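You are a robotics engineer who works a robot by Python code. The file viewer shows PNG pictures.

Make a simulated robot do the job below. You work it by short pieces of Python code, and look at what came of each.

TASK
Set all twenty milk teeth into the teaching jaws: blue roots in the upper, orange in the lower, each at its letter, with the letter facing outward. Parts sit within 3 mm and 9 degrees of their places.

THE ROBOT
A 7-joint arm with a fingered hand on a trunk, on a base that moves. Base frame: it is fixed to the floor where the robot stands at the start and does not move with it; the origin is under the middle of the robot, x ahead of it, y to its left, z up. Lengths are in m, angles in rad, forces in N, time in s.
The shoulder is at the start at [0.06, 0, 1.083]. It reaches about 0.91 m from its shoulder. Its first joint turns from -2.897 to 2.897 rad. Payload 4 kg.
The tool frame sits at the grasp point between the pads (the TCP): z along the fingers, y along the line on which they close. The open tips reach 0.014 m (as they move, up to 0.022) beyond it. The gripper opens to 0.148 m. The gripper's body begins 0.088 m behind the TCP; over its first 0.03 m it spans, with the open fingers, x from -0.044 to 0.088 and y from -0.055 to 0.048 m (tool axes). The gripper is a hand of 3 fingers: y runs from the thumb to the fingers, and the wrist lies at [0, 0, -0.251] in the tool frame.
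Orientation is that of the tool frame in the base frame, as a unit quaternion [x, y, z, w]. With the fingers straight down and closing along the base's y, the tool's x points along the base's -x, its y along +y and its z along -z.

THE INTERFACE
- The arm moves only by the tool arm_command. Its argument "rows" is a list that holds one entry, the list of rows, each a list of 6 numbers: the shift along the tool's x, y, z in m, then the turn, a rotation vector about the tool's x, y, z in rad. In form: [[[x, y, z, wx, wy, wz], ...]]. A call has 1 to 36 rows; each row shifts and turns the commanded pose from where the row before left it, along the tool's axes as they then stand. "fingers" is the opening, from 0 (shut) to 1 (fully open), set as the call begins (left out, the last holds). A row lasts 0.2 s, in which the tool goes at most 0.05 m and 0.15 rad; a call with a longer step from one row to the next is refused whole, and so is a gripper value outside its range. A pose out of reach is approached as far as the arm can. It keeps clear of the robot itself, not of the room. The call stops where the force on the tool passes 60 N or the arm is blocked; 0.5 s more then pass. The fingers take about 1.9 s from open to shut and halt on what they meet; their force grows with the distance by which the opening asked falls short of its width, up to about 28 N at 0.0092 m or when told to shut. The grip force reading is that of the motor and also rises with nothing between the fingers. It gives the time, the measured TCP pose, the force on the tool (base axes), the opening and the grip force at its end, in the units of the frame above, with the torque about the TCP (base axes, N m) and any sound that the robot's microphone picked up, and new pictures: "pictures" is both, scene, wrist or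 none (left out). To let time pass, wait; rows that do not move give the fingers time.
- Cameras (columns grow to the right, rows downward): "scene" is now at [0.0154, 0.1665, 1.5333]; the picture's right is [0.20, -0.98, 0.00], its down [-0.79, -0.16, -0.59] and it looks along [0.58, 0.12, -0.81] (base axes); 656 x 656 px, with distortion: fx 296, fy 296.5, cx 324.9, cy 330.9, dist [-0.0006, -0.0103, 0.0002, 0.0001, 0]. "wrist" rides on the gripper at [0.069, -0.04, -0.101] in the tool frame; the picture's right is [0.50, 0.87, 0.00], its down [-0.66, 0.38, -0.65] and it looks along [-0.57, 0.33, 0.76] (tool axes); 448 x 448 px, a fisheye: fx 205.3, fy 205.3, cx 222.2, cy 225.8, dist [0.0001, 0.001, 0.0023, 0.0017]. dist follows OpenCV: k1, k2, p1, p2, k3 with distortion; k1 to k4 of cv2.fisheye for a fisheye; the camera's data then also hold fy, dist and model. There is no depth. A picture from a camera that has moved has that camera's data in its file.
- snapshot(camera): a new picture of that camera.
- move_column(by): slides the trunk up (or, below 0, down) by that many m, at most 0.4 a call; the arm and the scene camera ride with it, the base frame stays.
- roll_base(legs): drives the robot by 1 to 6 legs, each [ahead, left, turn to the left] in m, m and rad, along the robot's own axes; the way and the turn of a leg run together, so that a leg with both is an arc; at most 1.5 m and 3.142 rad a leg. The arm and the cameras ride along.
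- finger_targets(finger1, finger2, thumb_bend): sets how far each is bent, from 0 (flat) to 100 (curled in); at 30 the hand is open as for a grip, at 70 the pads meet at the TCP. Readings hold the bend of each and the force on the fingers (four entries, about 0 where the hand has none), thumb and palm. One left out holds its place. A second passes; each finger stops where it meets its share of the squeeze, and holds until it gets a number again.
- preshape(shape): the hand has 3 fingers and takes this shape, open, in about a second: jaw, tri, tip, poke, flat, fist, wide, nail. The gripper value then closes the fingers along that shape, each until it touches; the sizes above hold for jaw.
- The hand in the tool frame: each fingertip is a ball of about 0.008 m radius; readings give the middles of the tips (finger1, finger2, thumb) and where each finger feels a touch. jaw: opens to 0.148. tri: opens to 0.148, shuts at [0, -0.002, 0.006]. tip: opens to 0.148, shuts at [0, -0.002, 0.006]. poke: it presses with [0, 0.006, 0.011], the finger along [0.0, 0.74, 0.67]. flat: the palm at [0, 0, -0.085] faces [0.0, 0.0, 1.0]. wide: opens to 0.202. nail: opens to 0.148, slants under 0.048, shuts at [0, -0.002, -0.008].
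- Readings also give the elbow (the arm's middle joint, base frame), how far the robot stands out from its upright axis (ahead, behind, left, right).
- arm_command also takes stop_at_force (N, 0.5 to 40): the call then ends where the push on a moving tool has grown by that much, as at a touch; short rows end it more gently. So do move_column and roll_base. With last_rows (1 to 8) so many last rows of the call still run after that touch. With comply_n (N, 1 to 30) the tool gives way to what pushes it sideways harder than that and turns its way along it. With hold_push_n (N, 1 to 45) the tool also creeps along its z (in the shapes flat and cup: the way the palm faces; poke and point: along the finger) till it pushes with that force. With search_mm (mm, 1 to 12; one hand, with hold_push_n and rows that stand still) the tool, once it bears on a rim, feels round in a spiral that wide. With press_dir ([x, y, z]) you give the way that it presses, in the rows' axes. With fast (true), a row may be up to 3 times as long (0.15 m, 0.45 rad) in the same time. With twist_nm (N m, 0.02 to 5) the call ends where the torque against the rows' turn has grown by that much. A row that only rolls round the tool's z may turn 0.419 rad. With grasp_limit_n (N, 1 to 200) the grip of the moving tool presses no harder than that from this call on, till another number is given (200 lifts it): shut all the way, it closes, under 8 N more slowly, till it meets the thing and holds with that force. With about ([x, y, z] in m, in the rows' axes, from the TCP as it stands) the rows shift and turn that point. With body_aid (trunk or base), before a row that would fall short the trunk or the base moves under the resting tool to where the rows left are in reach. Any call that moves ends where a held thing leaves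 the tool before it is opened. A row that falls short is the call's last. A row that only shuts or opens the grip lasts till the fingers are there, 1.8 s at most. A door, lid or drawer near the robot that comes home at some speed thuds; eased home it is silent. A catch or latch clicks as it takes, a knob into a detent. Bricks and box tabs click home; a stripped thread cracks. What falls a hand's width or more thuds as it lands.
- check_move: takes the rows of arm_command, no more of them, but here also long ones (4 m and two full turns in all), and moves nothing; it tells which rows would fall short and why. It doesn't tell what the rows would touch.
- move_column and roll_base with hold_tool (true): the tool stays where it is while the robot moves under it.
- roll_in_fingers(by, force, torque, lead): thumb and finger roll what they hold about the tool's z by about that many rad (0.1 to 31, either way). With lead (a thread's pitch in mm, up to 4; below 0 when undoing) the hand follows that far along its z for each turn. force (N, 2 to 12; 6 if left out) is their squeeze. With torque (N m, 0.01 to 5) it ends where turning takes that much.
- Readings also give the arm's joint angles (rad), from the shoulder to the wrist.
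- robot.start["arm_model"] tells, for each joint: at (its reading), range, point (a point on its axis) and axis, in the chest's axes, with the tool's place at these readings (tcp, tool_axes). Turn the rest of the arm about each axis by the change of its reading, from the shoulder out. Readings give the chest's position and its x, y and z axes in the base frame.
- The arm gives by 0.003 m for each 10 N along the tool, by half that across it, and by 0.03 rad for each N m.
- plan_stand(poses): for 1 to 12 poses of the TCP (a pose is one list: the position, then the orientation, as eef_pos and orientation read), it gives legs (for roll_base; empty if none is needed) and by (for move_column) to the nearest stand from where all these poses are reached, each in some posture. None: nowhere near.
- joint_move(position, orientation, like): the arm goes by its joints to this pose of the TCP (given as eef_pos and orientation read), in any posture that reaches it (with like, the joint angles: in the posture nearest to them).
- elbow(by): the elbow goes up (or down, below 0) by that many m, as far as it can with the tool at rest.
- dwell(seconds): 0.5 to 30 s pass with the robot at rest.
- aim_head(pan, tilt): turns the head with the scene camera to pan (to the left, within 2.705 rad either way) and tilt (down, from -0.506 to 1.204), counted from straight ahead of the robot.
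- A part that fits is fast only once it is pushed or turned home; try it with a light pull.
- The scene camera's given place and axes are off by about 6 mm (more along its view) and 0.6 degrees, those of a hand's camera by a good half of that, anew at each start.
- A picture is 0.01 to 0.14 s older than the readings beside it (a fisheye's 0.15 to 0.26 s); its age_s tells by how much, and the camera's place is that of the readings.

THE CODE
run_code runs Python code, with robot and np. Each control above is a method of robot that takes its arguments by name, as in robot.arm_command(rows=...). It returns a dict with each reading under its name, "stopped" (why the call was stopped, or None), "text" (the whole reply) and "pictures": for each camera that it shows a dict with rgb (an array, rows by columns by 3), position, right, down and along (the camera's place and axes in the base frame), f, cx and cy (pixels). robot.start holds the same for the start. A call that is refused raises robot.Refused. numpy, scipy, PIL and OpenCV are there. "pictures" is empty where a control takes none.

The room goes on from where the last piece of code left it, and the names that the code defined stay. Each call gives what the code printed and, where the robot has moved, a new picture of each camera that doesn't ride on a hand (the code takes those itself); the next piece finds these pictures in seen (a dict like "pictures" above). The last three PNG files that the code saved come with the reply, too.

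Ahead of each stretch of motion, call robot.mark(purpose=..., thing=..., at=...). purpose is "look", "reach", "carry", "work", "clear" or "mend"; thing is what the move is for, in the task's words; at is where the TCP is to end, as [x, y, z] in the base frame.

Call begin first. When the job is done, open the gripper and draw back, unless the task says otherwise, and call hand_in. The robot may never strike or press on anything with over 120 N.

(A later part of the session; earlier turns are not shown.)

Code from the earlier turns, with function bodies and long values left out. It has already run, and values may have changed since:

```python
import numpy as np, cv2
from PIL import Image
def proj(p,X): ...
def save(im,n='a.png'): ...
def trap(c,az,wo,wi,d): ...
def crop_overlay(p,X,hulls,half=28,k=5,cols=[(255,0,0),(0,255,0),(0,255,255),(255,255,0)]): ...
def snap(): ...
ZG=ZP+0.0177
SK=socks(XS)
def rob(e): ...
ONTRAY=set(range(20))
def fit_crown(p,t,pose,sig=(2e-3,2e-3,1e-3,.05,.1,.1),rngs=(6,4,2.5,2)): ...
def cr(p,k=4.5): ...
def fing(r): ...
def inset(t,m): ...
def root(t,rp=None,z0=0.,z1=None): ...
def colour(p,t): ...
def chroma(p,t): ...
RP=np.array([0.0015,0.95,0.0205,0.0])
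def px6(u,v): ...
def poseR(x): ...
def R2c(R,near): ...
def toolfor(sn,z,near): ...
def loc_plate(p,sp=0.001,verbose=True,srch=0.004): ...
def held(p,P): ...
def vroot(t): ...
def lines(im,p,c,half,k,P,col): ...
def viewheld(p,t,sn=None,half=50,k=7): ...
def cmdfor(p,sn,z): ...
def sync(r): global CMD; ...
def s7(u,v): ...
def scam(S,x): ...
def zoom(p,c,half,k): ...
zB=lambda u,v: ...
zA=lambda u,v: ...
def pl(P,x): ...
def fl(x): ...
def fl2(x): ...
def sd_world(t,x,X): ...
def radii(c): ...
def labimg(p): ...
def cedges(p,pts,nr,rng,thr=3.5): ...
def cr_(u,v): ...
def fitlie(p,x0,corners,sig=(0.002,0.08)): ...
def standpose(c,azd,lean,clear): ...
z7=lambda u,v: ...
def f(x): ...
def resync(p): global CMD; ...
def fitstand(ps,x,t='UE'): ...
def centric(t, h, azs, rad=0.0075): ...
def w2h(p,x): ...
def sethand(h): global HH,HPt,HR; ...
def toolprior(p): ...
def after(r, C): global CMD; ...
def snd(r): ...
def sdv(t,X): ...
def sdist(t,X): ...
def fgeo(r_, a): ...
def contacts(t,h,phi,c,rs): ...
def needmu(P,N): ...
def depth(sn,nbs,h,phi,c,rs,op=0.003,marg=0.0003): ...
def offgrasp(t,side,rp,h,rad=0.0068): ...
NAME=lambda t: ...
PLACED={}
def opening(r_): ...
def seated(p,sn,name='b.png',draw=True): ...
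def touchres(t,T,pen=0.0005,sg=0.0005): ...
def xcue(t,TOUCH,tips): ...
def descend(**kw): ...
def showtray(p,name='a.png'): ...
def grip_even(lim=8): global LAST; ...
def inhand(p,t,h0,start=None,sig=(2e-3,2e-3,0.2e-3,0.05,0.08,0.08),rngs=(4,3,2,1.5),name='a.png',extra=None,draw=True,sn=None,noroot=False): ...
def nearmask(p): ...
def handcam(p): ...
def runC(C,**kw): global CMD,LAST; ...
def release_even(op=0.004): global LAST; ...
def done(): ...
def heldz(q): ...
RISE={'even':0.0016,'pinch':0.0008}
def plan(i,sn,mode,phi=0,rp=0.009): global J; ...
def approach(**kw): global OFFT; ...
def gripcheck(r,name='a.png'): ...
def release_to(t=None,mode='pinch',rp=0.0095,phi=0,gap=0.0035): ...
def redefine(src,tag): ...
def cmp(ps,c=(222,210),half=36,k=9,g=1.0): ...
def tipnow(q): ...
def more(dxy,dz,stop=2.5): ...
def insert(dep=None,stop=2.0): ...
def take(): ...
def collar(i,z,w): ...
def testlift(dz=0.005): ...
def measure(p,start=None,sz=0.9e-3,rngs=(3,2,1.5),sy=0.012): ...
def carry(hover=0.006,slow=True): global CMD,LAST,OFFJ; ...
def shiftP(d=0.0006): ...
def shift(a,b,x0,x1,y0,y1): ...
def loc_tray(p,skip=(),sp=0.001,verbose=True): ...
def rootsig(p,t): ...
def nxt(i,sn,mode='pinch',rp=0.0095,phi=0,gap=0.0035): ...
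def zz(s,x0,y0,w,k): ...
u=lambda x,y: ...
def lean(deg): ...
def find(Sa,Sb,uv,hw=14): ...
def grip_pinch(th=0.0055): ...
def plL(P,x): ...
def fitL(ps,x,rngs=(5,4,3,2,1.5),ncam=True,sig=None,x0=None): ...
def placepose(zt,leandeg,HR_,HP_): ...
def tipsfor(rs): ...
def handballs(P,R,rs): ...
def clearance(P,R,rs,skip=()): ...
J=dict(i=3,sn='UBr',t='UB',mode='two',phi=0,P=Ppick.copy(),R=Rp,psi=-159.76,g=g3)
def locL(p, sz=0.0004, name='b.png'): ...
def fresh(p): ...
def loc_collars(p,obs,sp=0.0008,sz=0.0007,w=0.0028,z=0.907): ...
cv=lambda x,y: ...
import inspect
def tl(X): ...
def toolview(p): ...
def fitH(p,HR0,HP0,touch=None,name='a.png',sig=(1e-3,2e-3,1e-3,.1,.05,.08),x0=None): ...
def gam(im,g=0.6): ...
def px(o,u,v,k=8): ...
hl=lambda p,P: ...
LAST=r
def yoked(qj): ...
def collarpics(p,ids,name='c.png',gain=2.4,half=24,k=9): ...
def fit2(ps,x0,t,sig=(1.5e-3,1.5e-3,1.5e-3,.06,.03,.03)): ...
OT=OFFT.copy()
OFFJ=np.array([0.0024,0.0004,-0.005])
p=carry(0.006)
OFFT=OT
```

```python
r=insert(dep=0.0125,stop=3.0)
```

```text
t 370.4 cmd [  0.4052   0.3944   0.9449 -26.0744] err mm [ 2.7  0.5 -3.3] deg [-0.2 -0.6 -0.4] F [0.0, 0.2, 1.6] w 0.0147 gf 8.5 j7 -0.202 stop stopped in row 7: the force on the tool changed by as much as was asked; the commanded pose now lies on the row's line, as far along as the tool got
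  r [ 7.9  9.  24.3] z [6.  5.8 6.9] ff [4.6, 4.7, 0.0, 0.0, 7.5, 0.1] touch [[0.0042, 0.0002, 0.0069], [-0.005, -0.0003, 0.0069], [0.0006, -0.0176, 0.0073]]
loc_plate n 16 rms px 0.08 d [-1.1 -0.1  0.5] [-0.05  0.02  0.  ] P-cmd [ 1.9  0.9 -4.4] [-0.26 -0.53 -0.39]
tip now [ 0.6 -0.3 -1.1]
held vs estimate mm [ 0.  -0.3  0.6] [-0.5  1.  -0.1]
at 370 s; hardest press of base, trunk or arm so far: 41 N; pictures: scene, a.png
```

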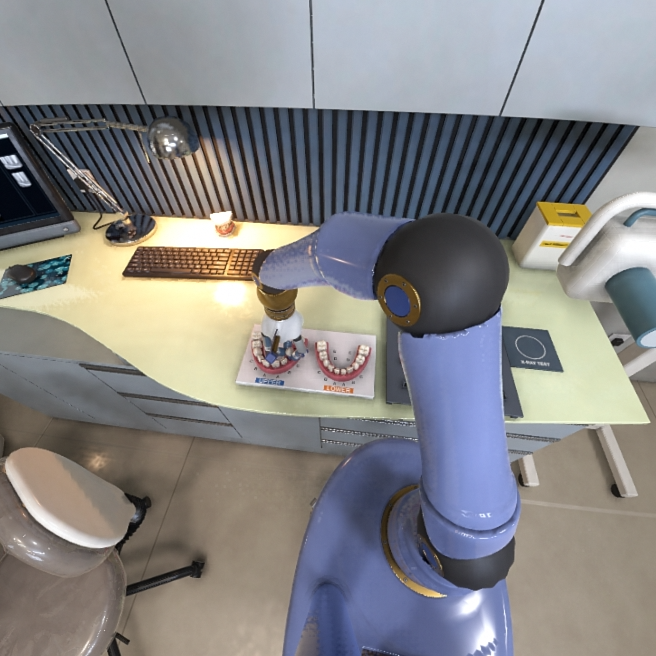

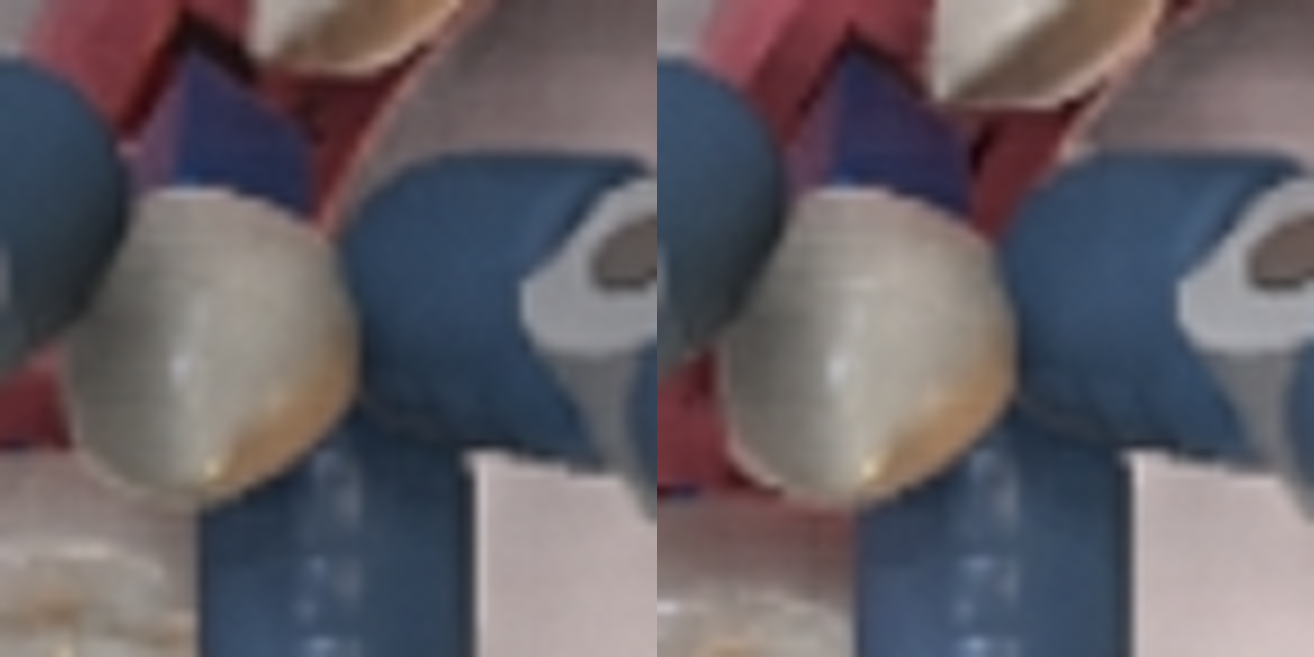

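```python
r=more((-0.0007,0.0002),0.011,stop=3.5);heldz(J['in'])
```

```text
t 371.7 cmd [  0.4045   0.3946   0.9444 -26.0744] err mm [ 1.4  0.7 -3.5] deg [-0.2 -0.6 -0.4] F [0.2, 1.1, 1.2] w 0.0149 gf 8.9 j7 -0.201 stop stopped in row 4: the force on the tool changed by as much as was asked; the commanded pose now lies on the row's line, as far along as the tool got
  r [ 7.9  9.  24.3] z [6.  5.8 6.9] ff [4.7, 5.1, 0.1, 0.1, 7.4, 0.0] touch [[0.0039, 0.0, 0.0062], [-0.0048, 0.0, 0.008], [-0.0009, -0.0177, 0.0066]]
loc_plate n 16 rms px 0.08 d [-0.5  0.   0.6] [-0.05  0.01 -0.04] P-cmd [ 1.9  1.  -4.3] [-0.25 -0.52 -0.38]
tip now [-0.1  0.1 -1.5]
held vs estimate mm [-0.1 -0.  -0. ] [-0.1  0.4 -0.2]
at 372 s; hardest press of base, trunk or arm so far: 41 N; pictures: scene, a.png
```

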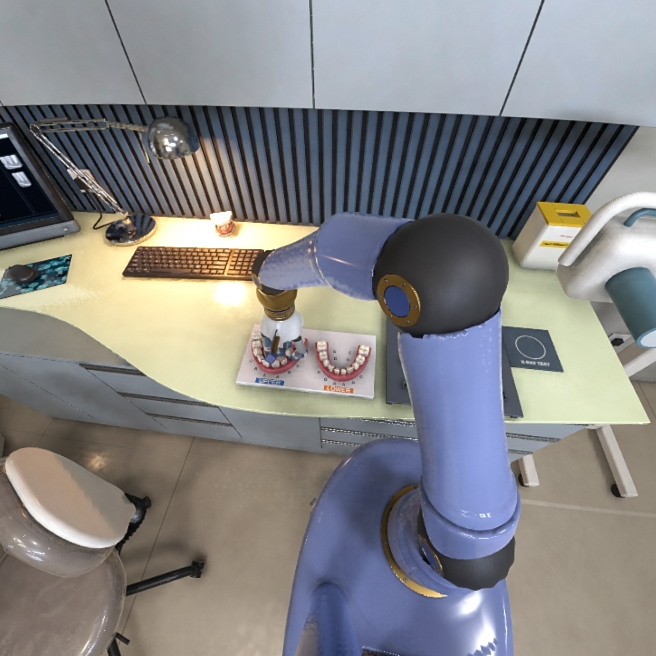

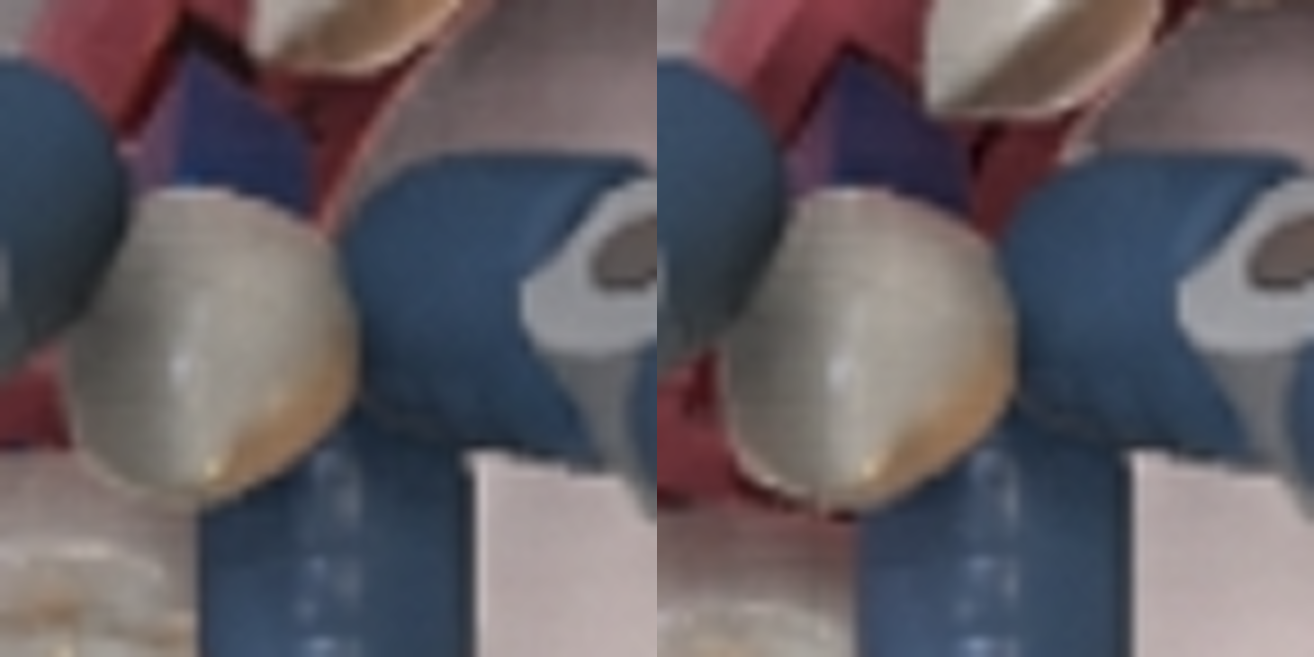

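```python
print(LAST['text'][:420])
q=J['in'];sn=J['sn'];X=np.r_[SK[sn]['c'],ZG+0.004];half,k=22,15
c=np.round(proj(q,X)[0]).astype(int)
qq_=dict(q);qq_['rgb']=gam(q['rgb'],0.7)
im=crop_overlay(qq_,X,[held(q,root('UC',z0=-0.002,z1=-0.019))],half,k);lines(im,q,c,half,k,np.c_[trap(**SK[sn]),np.full(4,ZG)],(0,255,255))
save(np.hstack([im,crop_overlay(qq_,X,[],half,k)]),'a.png');print(np.degrees(SK[sn]['az']),SK[sn],inset('UC',RP[0]))
```

```text
time: 371.7
eef_pos: [0.4059, 0.3953, 0.9409]
orientation: [0.229, 0.973, 0.019, 0.002]
contact_force: [0.2, 1.1, 1.2]
wrist_torque: [0.0, 0.0, 0.02]
width: 0.0149
grasp_force: 8.9
shape: fingers
bend: [69.0, 69.0, 62.0]
finger forces: [4.7, 5.1, 0.1, 0.1, 7.4, 0.0]
fingertips: [[0.0062, 0.0049, 0.006], [-0.008, 0.0042, 0.0058], [0.0003, -0.0243, 0.0069]]
touch: [[0.0039, 0.0, 0.0062], [-0.0048, 0.0, 0.008], [-0.0009
244.706891369071 {'c': array([0.4025, 0.3876]), 'az': np.float64(4.270940956710383), 'wo': np.float64(0.016959514010435807), 'wi': np.float64(0.010184483131802037), 'd': np.float64(0.014977840994764428)} (np.float64(0.013584752972962306), np.float64(0.008029554183914153), np.float64(0.012281107739165017))
at 372 s; hardest press of base, trunk or arm so far: 41 N; pictures: a.png
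```

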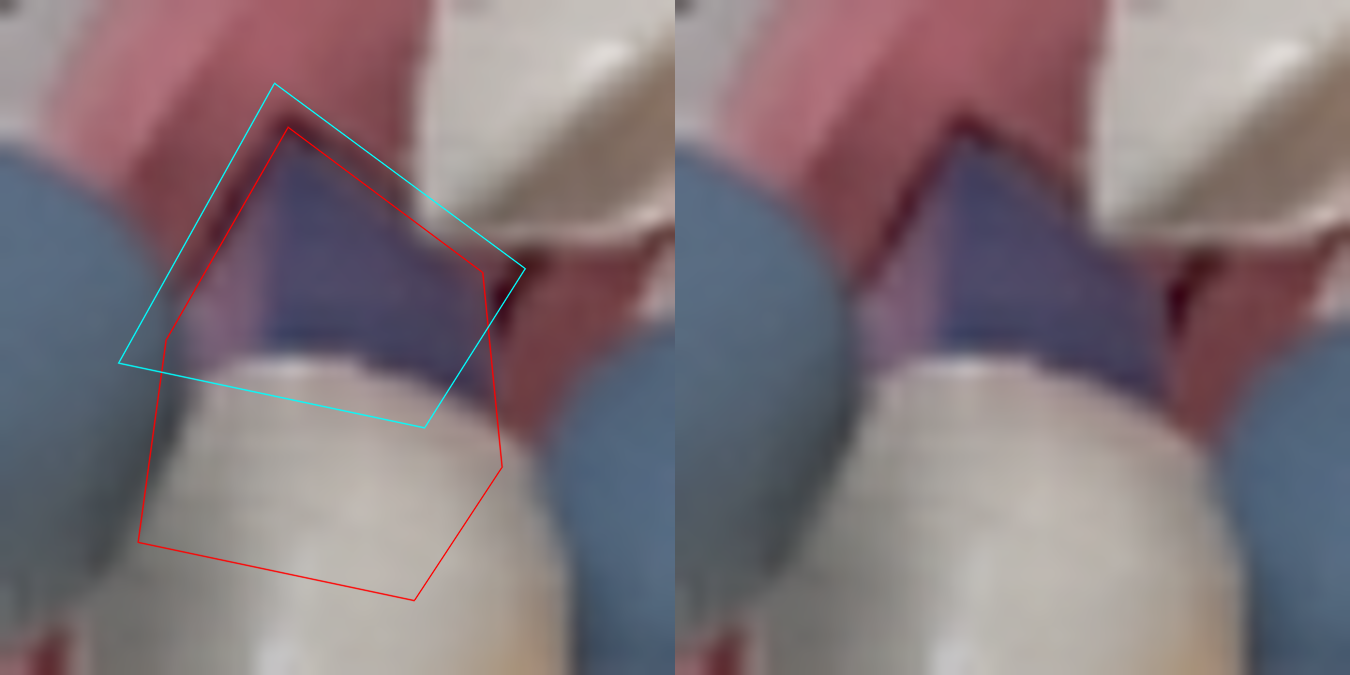

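```python
r=robot.dwell(seconds=1.0);print(r['text'][:330])
```

```text
time: 372.7
eef_pos: [0.4058, 0.3953, 0.9409]
orientation: [0.229, 0.973, 0.019, 0.002]
contact_force: [0.0, -0.4, 1.9]
mean force: [0.36, 0.48, 1.86]
wrist_torque: [0.0, 0.0, -0.01]
width: 0.0149
grasp_force: 8.1
shape: fingers
bend: [69.0, 69.0, 62.0]
finger forces: [4.8, 4.9, 0.0, 0.1, 7.5, 0.0]
fingertips: [[0.0062, 0.0049,
at 373 s; hardest press of base, trunk or arm so far: 41 N; pictures: scene
```

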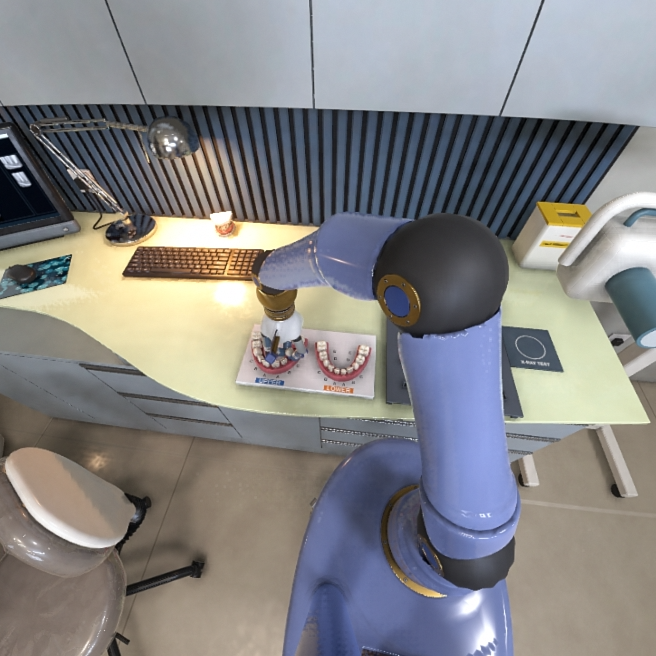

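```python
r=more((0.00015,0.0006),0.0105,stop=3.5);heldz(J['in'])
```

```text
t 374.6 cmd [  0.4046   0.3952   0.9337 -26.0744] err mm [ 1.4  0.9 -4.7] deg [-0.2 -0.6 -0.4] F [-0.5, 1.2, -0.4] w 0.0147 gf 8.3 j7 -0.197 stop None
  r [ 7.9  9.  24.3] z [6.  5.8 6.9] ff [4.7, 4.6, 0.1, 0.0, 7.2, 0.0] touch [[0.0037, -0.0001, 0.0072], [-0.005, -0.0001, 0.0071], [-0.0002, -0.0185, 0.0074]]
loc_plate n 15 rms px 0.09 d [-0.2 -0.7  1.2] [-0.07  0.   -0.1 ] P-cmd [ 2.   0.4 -3.9] [-0.2  -0.51 -0.37]
tip now [  0.1   0.1 -11.9]
held vs estimate mm [-0.1 -0.   0.2] [-0.1  0.5 -0.2]
at 375 s; hardest press of base, trunk or arm so far: 41 N; pictures: scene, a.png
```

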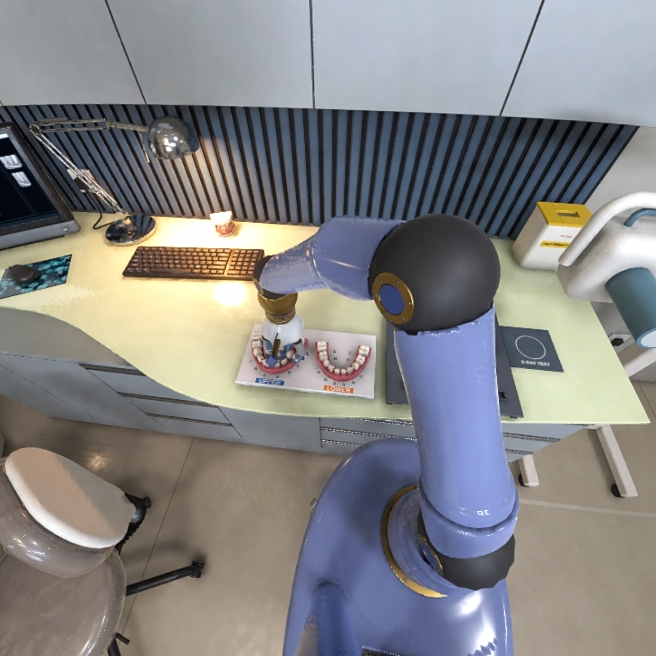

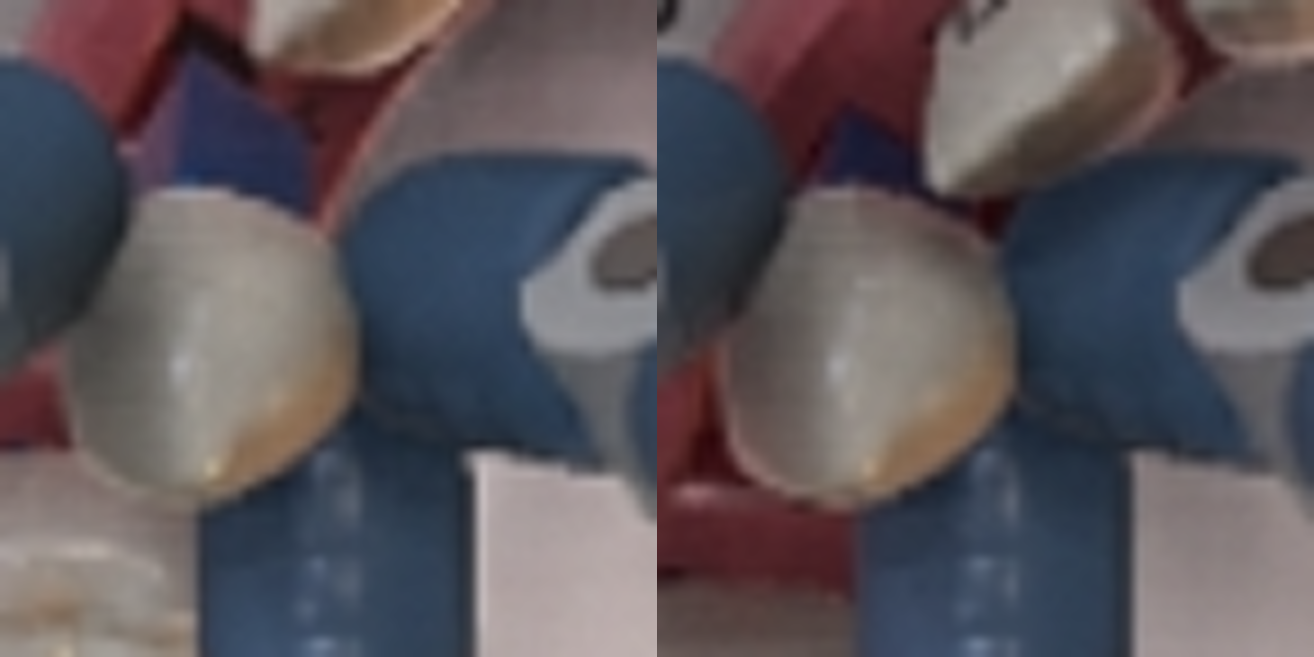

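```python
d=release_to('UD',rp=0.0095,gap=0.0035);Image.open('b.png').save('c.png')
if -0.003<d[2]<0.0018:
    OFFT=np.array([0.0015,-0.0005,-0.0038]);ZB=0.0008
    plan(14,'UDr','pinch',rp=0.0095);p=approach();showtray(p,'b.png');print(yoked(LAST['joint angles']),'leant' in LAST['text'],LAST['fingertips'])
```

```text
next [35.8 13.  13. ] min [30.5 12.5 12.5]
t 375.7 r [13.5 12.6 35.6] z [6.1 6.2 6. ] ff [0.0, 0.0, 0.0, 0.0, 0.0, 0.1] gf 0.1 F [1.0, 0.8, -0.8] None
seat UCr d mm [-0.1  0.1  0. ] deg [-0.1  0.1 -0.1] n 60
UDr from 14 pinch c [-13.3   0. ] rs [32.3  9.5  9.5] psi -85.8 neighbours ['UEr', 'UCr'] depth 8.5
t 379.0 cmd [  0.4751  -0.0284   0.9658 -85.8236] err mm [ 1.9 -0.7 -2.7] deg [-0.1 -0.5 -0.2] F [-0.1, 0.6, 0.0] w 0.0291 gf 0.1 j7 -0.367 stop None
loc_tray n 1 rms px 0.22 d [ 0.  -1.   0.6] [-0.02 -0.    0.  ] edge 0.18 P-cmd [ 1.6 -0.2 -2.7] -0.23
(150, 127, array([0.219, 0.049, 1.399]), array([ 0.475, -0.026,  1.212])) False [[0.0111, 0.0076, 0.0061], [-0.0127, 0.0069, 0.006], [0.0, -0.0355, 0.006]]
at 379 s; hardest press of base, trunk or arm so far: 41 N; pictures: scene, c.png, b.png
```

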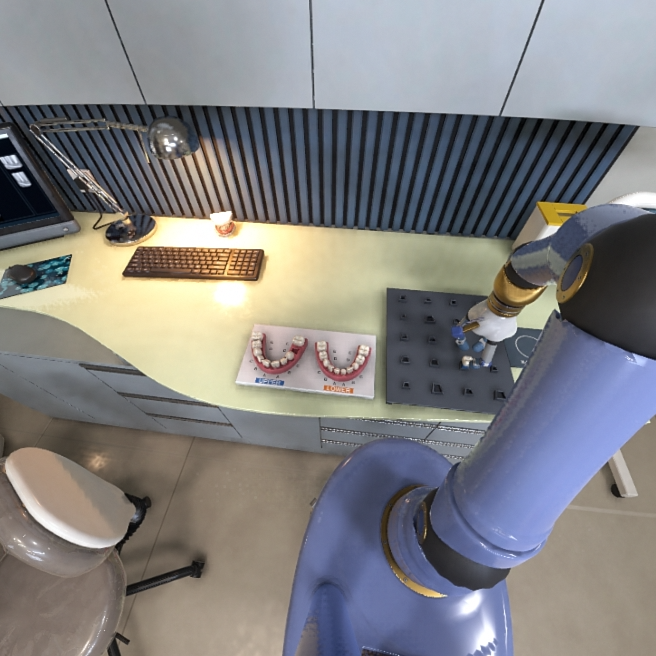

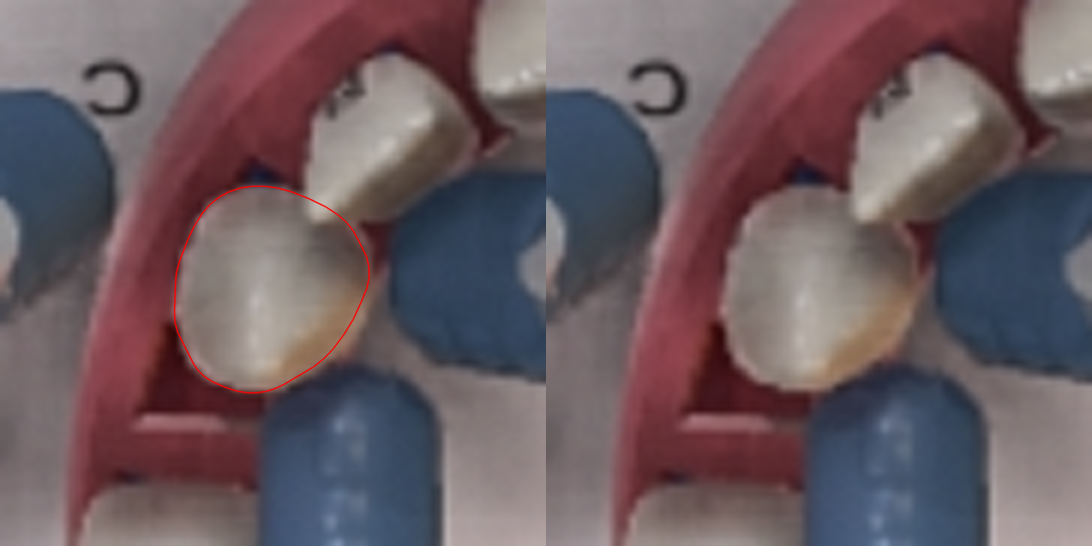

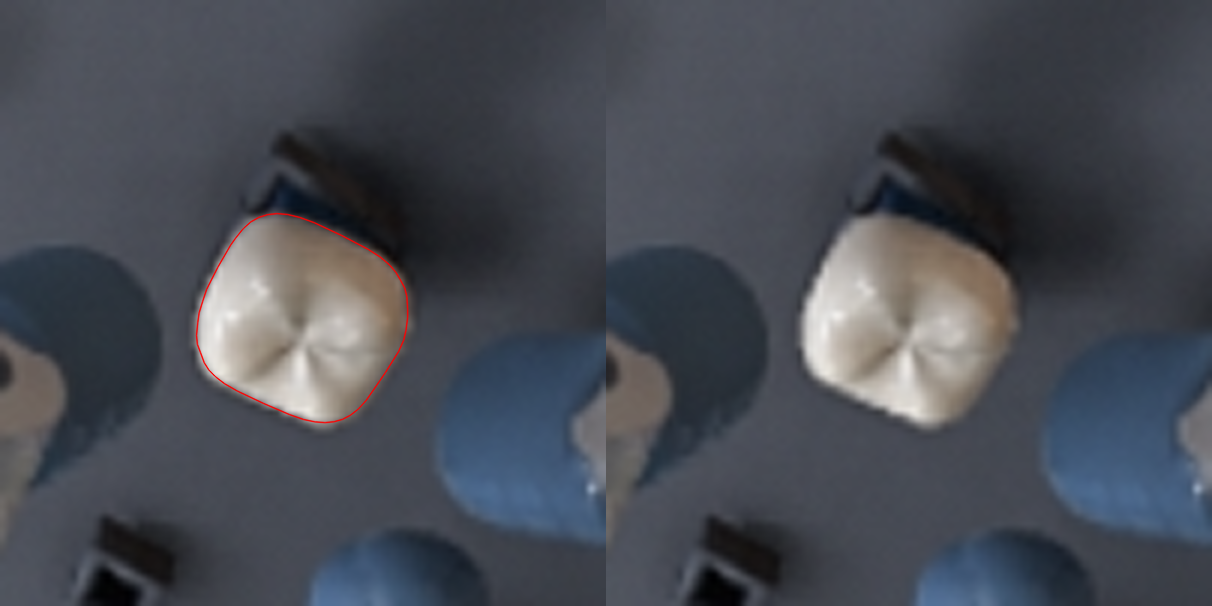

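```python
RISE['pinch']=-0.0002;shiftP(0.0004);ok=take();print(LAST.get('touch'))
```

```text
t 380.5 cmd [  0.4746  -0.0287   0.9363 -85.5976] err mm [ 1.   0.1 -2.8] deg [-0.  -0.4 -0.1] F [-0.5, -0.5, 0.3] w 0.0291 gf 0.1 j7 -0.394 stop None
  r [13.5 14.5 35.5] z [6.1 6.  6. ] ff [0.0, 0.1, 0.1, 0.0, 0.0, 0.0] touch None
loc_tray n 1 rms px 0.3 d [ 0.3 -0.7  0.6] [-0. -0.  0.] edge 0.12 P-cmd [ 1.2 -0.7 -2.6] -0.18
tooth in hand frame [ -0.2 -12.6 -14.1] (picture only [ -0.5 -12.4 -14.1] ) planned [  0.  -13.3 -14. ]
t 381.7 r [ 9.6  9.7 29. ] z [5.6 7.4 6.9] ff [4.7, 3.3, 0.1, 0.0, 7.1, 0.0] gf 7.5 F [0.4, 0.4, 1.3] None
  normal slopes deg [13. -5.  2.]
inhand d [0.4 0.3 0.2] yaw,tilts [-0.3 -0.3  1.2] tip d [-0.1  0.1  0.2] n 76 0 rms 0.33 None cue [-0.1 -0.7]
grip ok True
[[0.0049, 0.0002, 0.0069], [-0.0051, 0.0007, 0.0069], [0.0011, -0.0228, 0.0071]]
at 382 s; hardest press of base, trunk or arm so far: 41 N; pictures: scene, b.png
```

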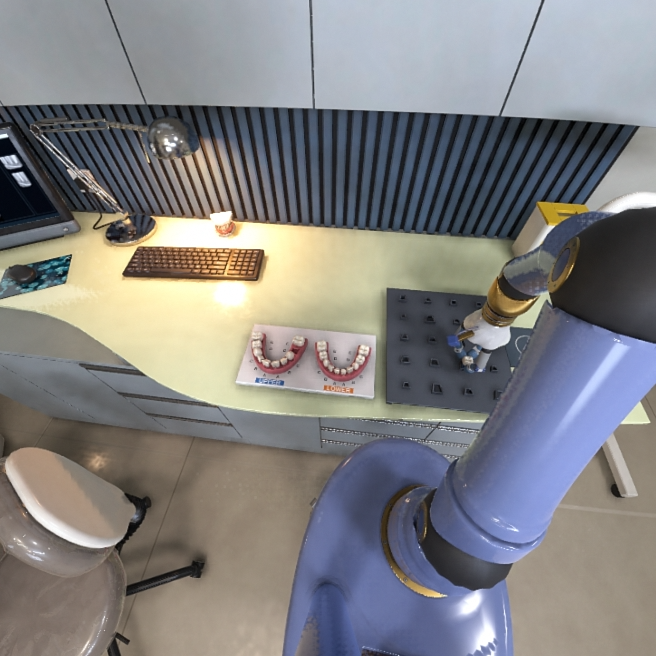

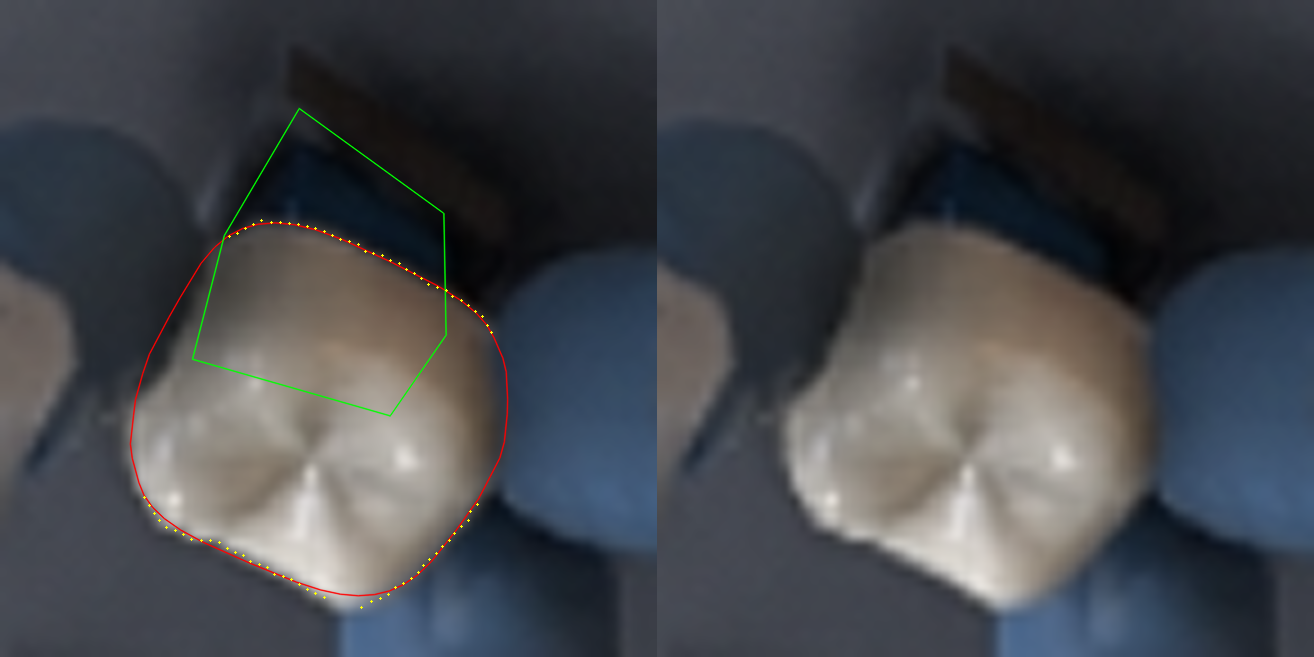

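```python
OFFT[2]=-0.0045;OFFJ=np.array([0.0019,0.0007,-0.0043])
p=carry(0.006);print('leant' in LAST['text'],OFFJ*1e3)
```

```text
t 386.0 cmd [  0.4247   0.3922   0.954  -12.7296] err mm [ 2.3  1.  -5.3] deg [-0.3 -0.3 -0.4] F [-0.5, -0.2, 0.2] w 0.0191 gf 8.1 j7 -0.414 stop None
  r [ 9.6  9.7 29. ] z [5.6 7.4 6.9] ff [4.9, 3.7, 0.0, 0.0, 7.4, 0.0] touch [[0.0047, 0.0006, 0.0058], [-0.0066, 0.0004, 0.0066], [-0.0004, -0.0234, 0.0072]]
loc_plate n 15 rms px 0.09 d [-0.7  0.   1. ] [-0.06 -0.   -0.1 ] P-cmd [ 1.3  1.5 -4.5] [-0.28 -0.28 -0.4 ]
inhand d [0.2 0.6 0.4] yaw,tilts [0.2 0.5 2.1] tip d [-0.5  0.7  0.4] n 74 36 rms 0.43 0.37 cue [-0.1 -0.4]
tip [-0.8  1.4  6.8] crown [-0.7  1.1 27.3]
False [ 1.3206  1.5289 -4.5171]
at 386 s; hardest press of base, trunk or arm so far: 41 N; pictures: scene, a.png
```

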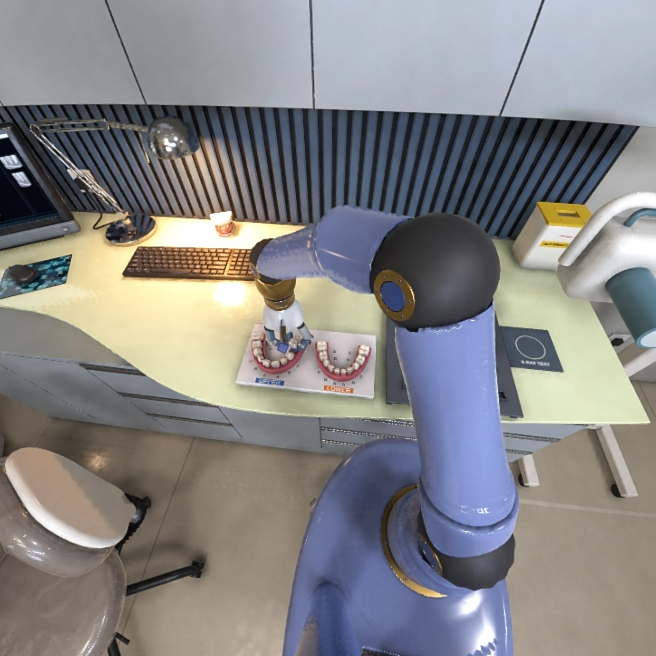

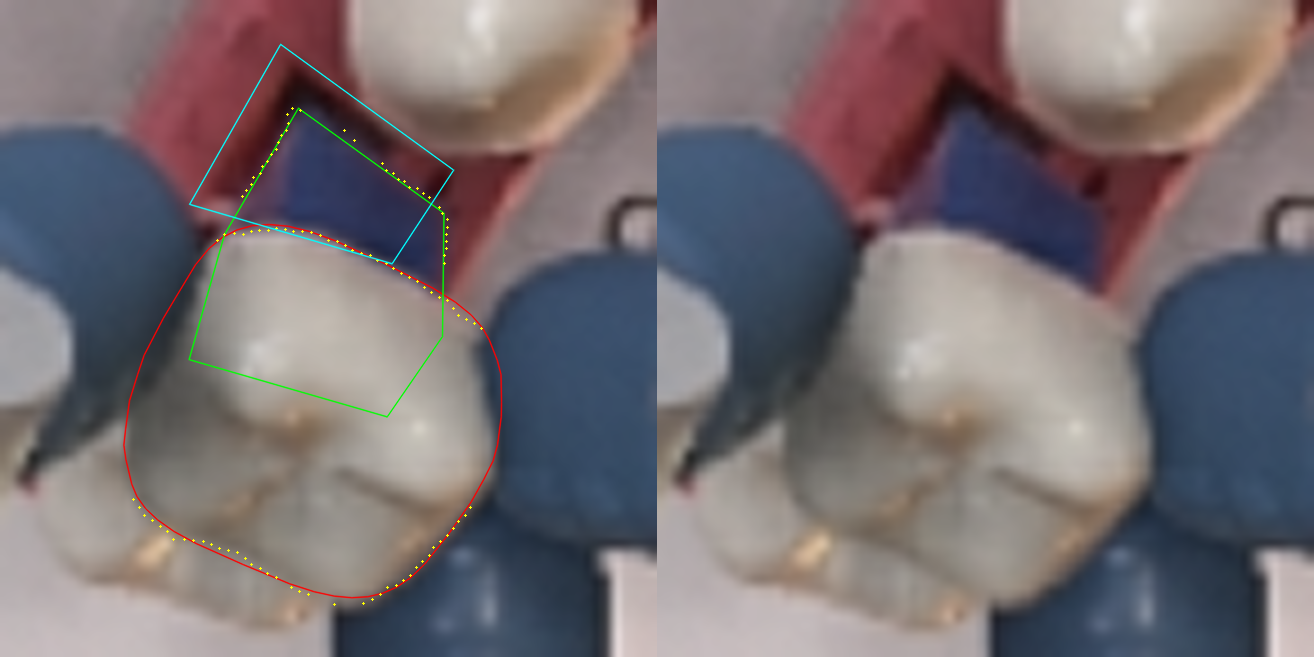

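```python
src=inspect.getsource(insert).replace("a[:2]+=0.0003*aw","a[:2]+=BIAS");redefine(src,'ins9');BIAS=np.array([0.0,0.0004])
r=insert(dep=0.009,stop=3.0)
```

```text
t 388.2 cmd [  0.4253   0.3916   0.9448 -12.8128] err mm [ 1.7  0.1 -3.8] deg [ 0.1 -0.5 -0.3] F [-0.5, 2.4, 1.0] w 0.0195 gf 7.4 j7 -0.4 stop stopped in row 8: the force on the tool changed by as much as was asked; the commanded pose now lies on the row's line, as far along as the tool got
  r [ 8.9  8.  30.1] z [6.1 6.5 5.9] ff [5.3, 3.9, 0.0, 0.1, 5.6, 0.0] touch [[0.0051, -0.0009, 0.0051], [-0.0053, -0.0017, 0.0058], [-0.0004, -0.024, 0.0062]]
loc_plate n 13 rms px 0.09 d [-1.1  0.6  0.8] [-0.07  0.01 -0.07] P-cmd [ 1.5  1.2 -4.1] [ 0.04 -0.55 -0.31]
tip now [ 0.3  0.3 -2. ]
held vs estimate mm [ 0.1 -0.3  0.2] [-0.5  0.7  0.2]
at 388 s; hardest press of base, trunk or arm so far: 41 N; pictures: scene, a.png
```

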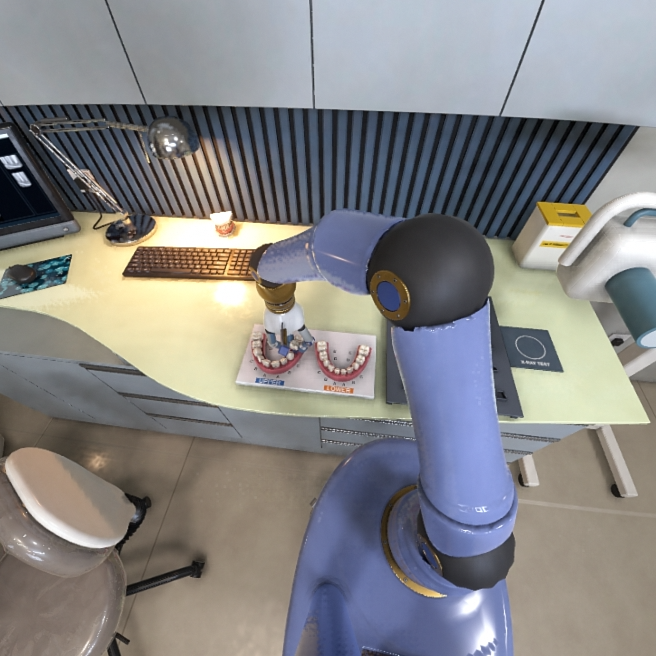

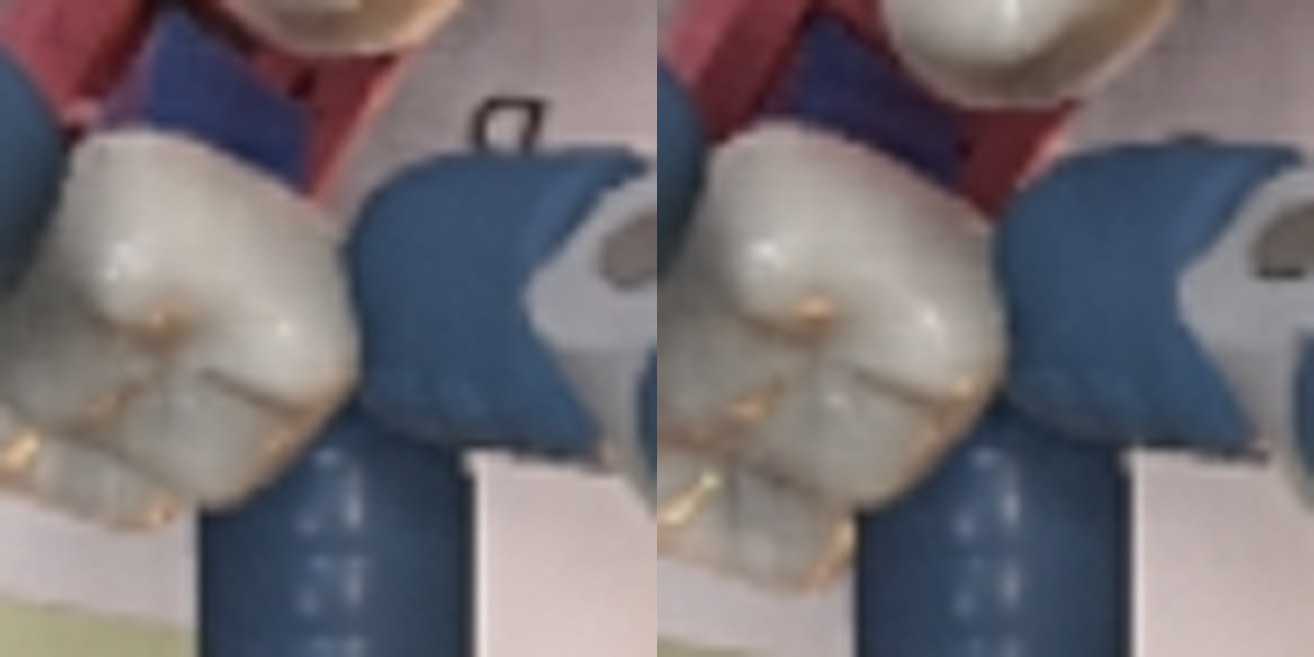

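```python
r=more((-0.0001,0.0008),0.0068,stop=3.5);heldz(J['in'])
```

```text
t 389.5 cmd [  0.4252   0.3924   0.944  -12.8128] err mm [ 1.8 -0.5 -4.3] deg [ 0.1 -0.5 -0.3] F [0.1, 0.0, -0.1] w 0.0194 gf 8.9 j7 -0.396 stop stopped in row 4: the force on the tool changed by as much as was asked; the commanded pose now lies on the row's line, as far along as the tool got
  r [ 8.9  7.8 30.1] z [6.1 5.5 5.9] ff [5.5, 4.3, 0.0, 0.0, 7.9, 0.0] touch [[0.0044, -0.0001, 0.006], [-0.0044, -0.0004, 0.0057], [0.0001, -0.0239, 0.006]]
loc_plate n 13 rms px 0.08 d [-0.9  0.   0.2] [-0.05  0.01 -0.03] P-cmd [ 1.4  0.8 -4.9] [-0.01 -0.5  -0.32]
tip now [ 0.1  0.6 -3.6]
held vs estimate mm [-0.1 -0.2  0.5] [-0.8  0.7 -0.3]
at 390 s; hardest press of base, trunk or arm so far: 41 N; pictures: scene, a.png
```

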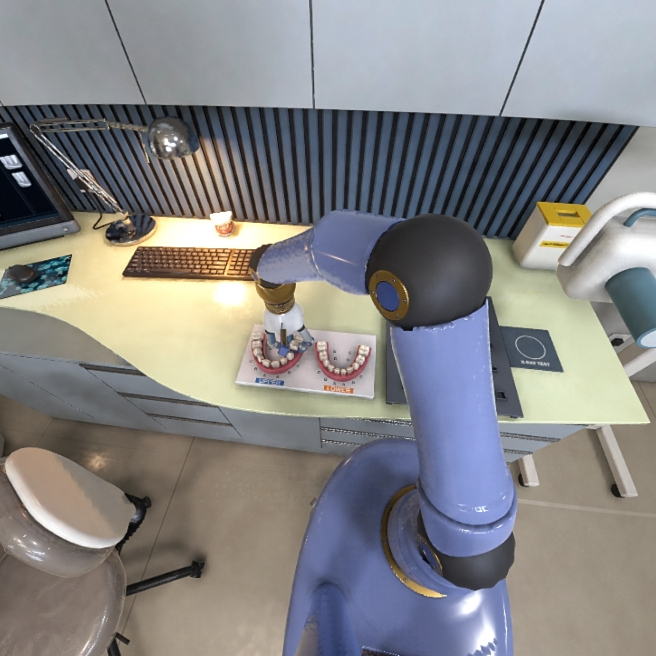

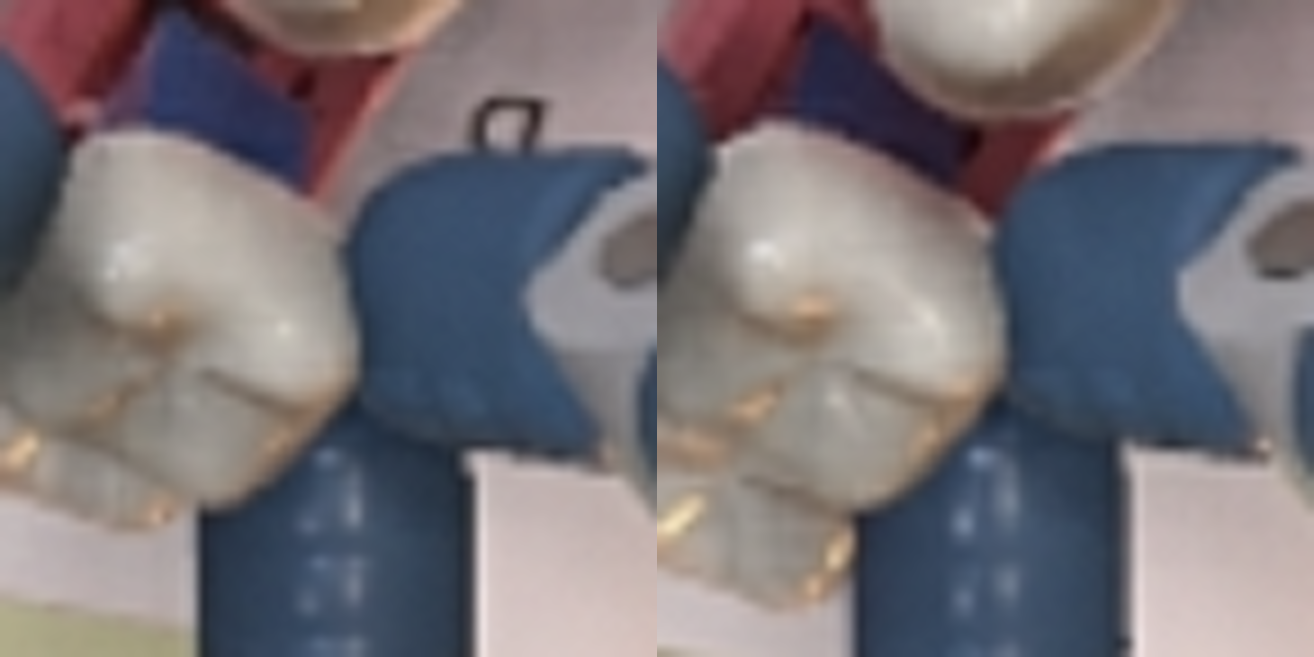

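```python
r=more((0,0),0.0052,stop=3.5);heldz(J['in'])
```

```text
t 390.9 cmd [  0.4252   0.3924   0.9386 -12.8128] err mm [ 2.9  1.2 -4.1] deg [ 0.1 -0.4 -0.4] F [-0.9, 1.3, 0.2] w 0.0194 gf 8.7 j7 -0.394 stop None
  r [ 8.9  7.8 30.1] z [6.1 5.5 5.9] ff [5.6, 4.2, 0.0, 0.1, 7.9, 0.0] touch [[0.0054, -0.0009, 0.006], [-0.0053, -0.0011, 0.0062], [-0.0002, -0.0235, 0.0059]]
loc_plate n 13 rms px 0.09 d [-0.5 -0.2  1.6] [-0.08  0.01 -0.07] P-cmd [ 2.4  0.9 -3.8] [-0.   -0.46 -0.32]
tip now [ 1.1  0.7 -7.9]
held vs estimate mm [ 0.1 -0.3  1.6] [-0.5  0.8  0.2]
at 391 s; hardest press of base, trunk or arm so far: 41 N; pictures: scene, a.png
```

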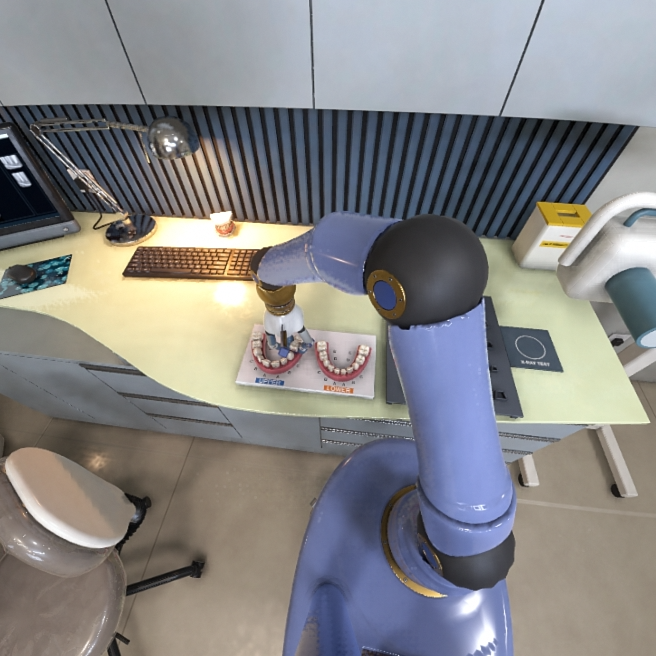

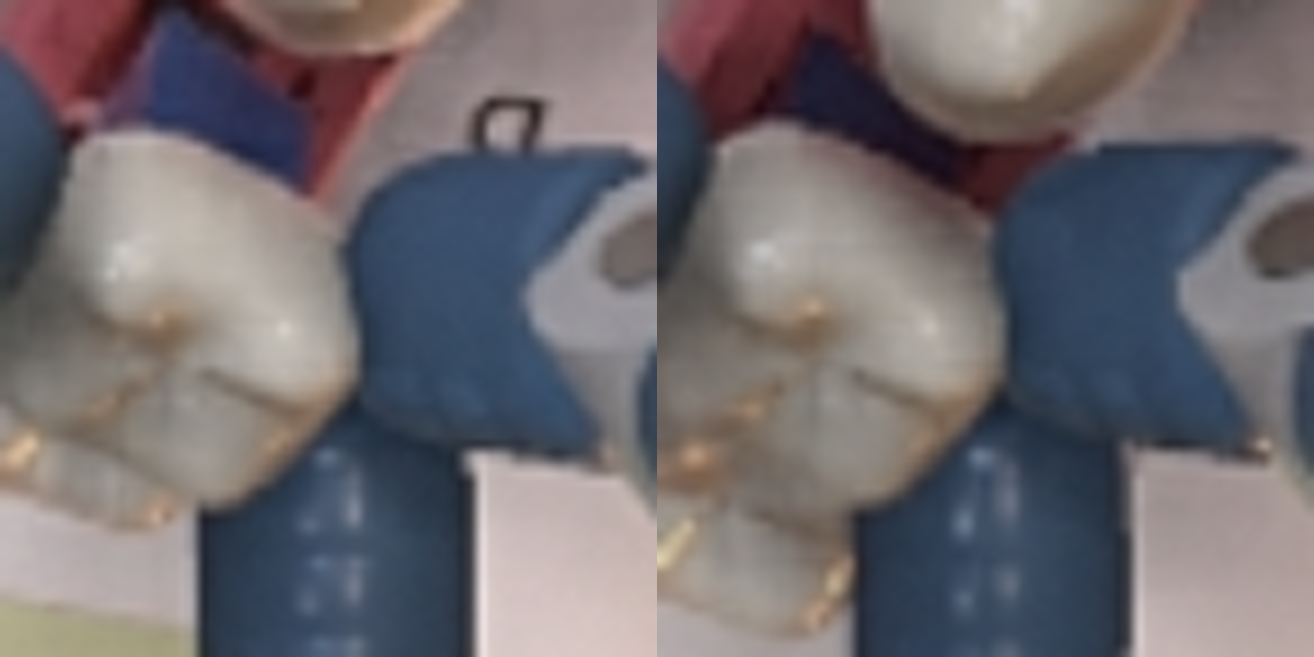

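```python
d=release_to(None); print(LAST['contact_force'],LAST.get('touch'))
```

```text
t 391.9 r [13.6 13.5 35.5] z [5.  6.4 5.9] ff [0.1, 0.1, 0.0, 0.0, 0.0, 0.0] gf 0.2 F [0.0, 0.5, 0.5] None
seat UDr d mm [-0.  -0.  -0.6] deg [ 0.1 -0.1  0.1] n 86
[0.0, 0.5, 0.5] None
at 392 s; hardest press of base, trunk or arm so far: 41 N; pictures: scene, b.png
```

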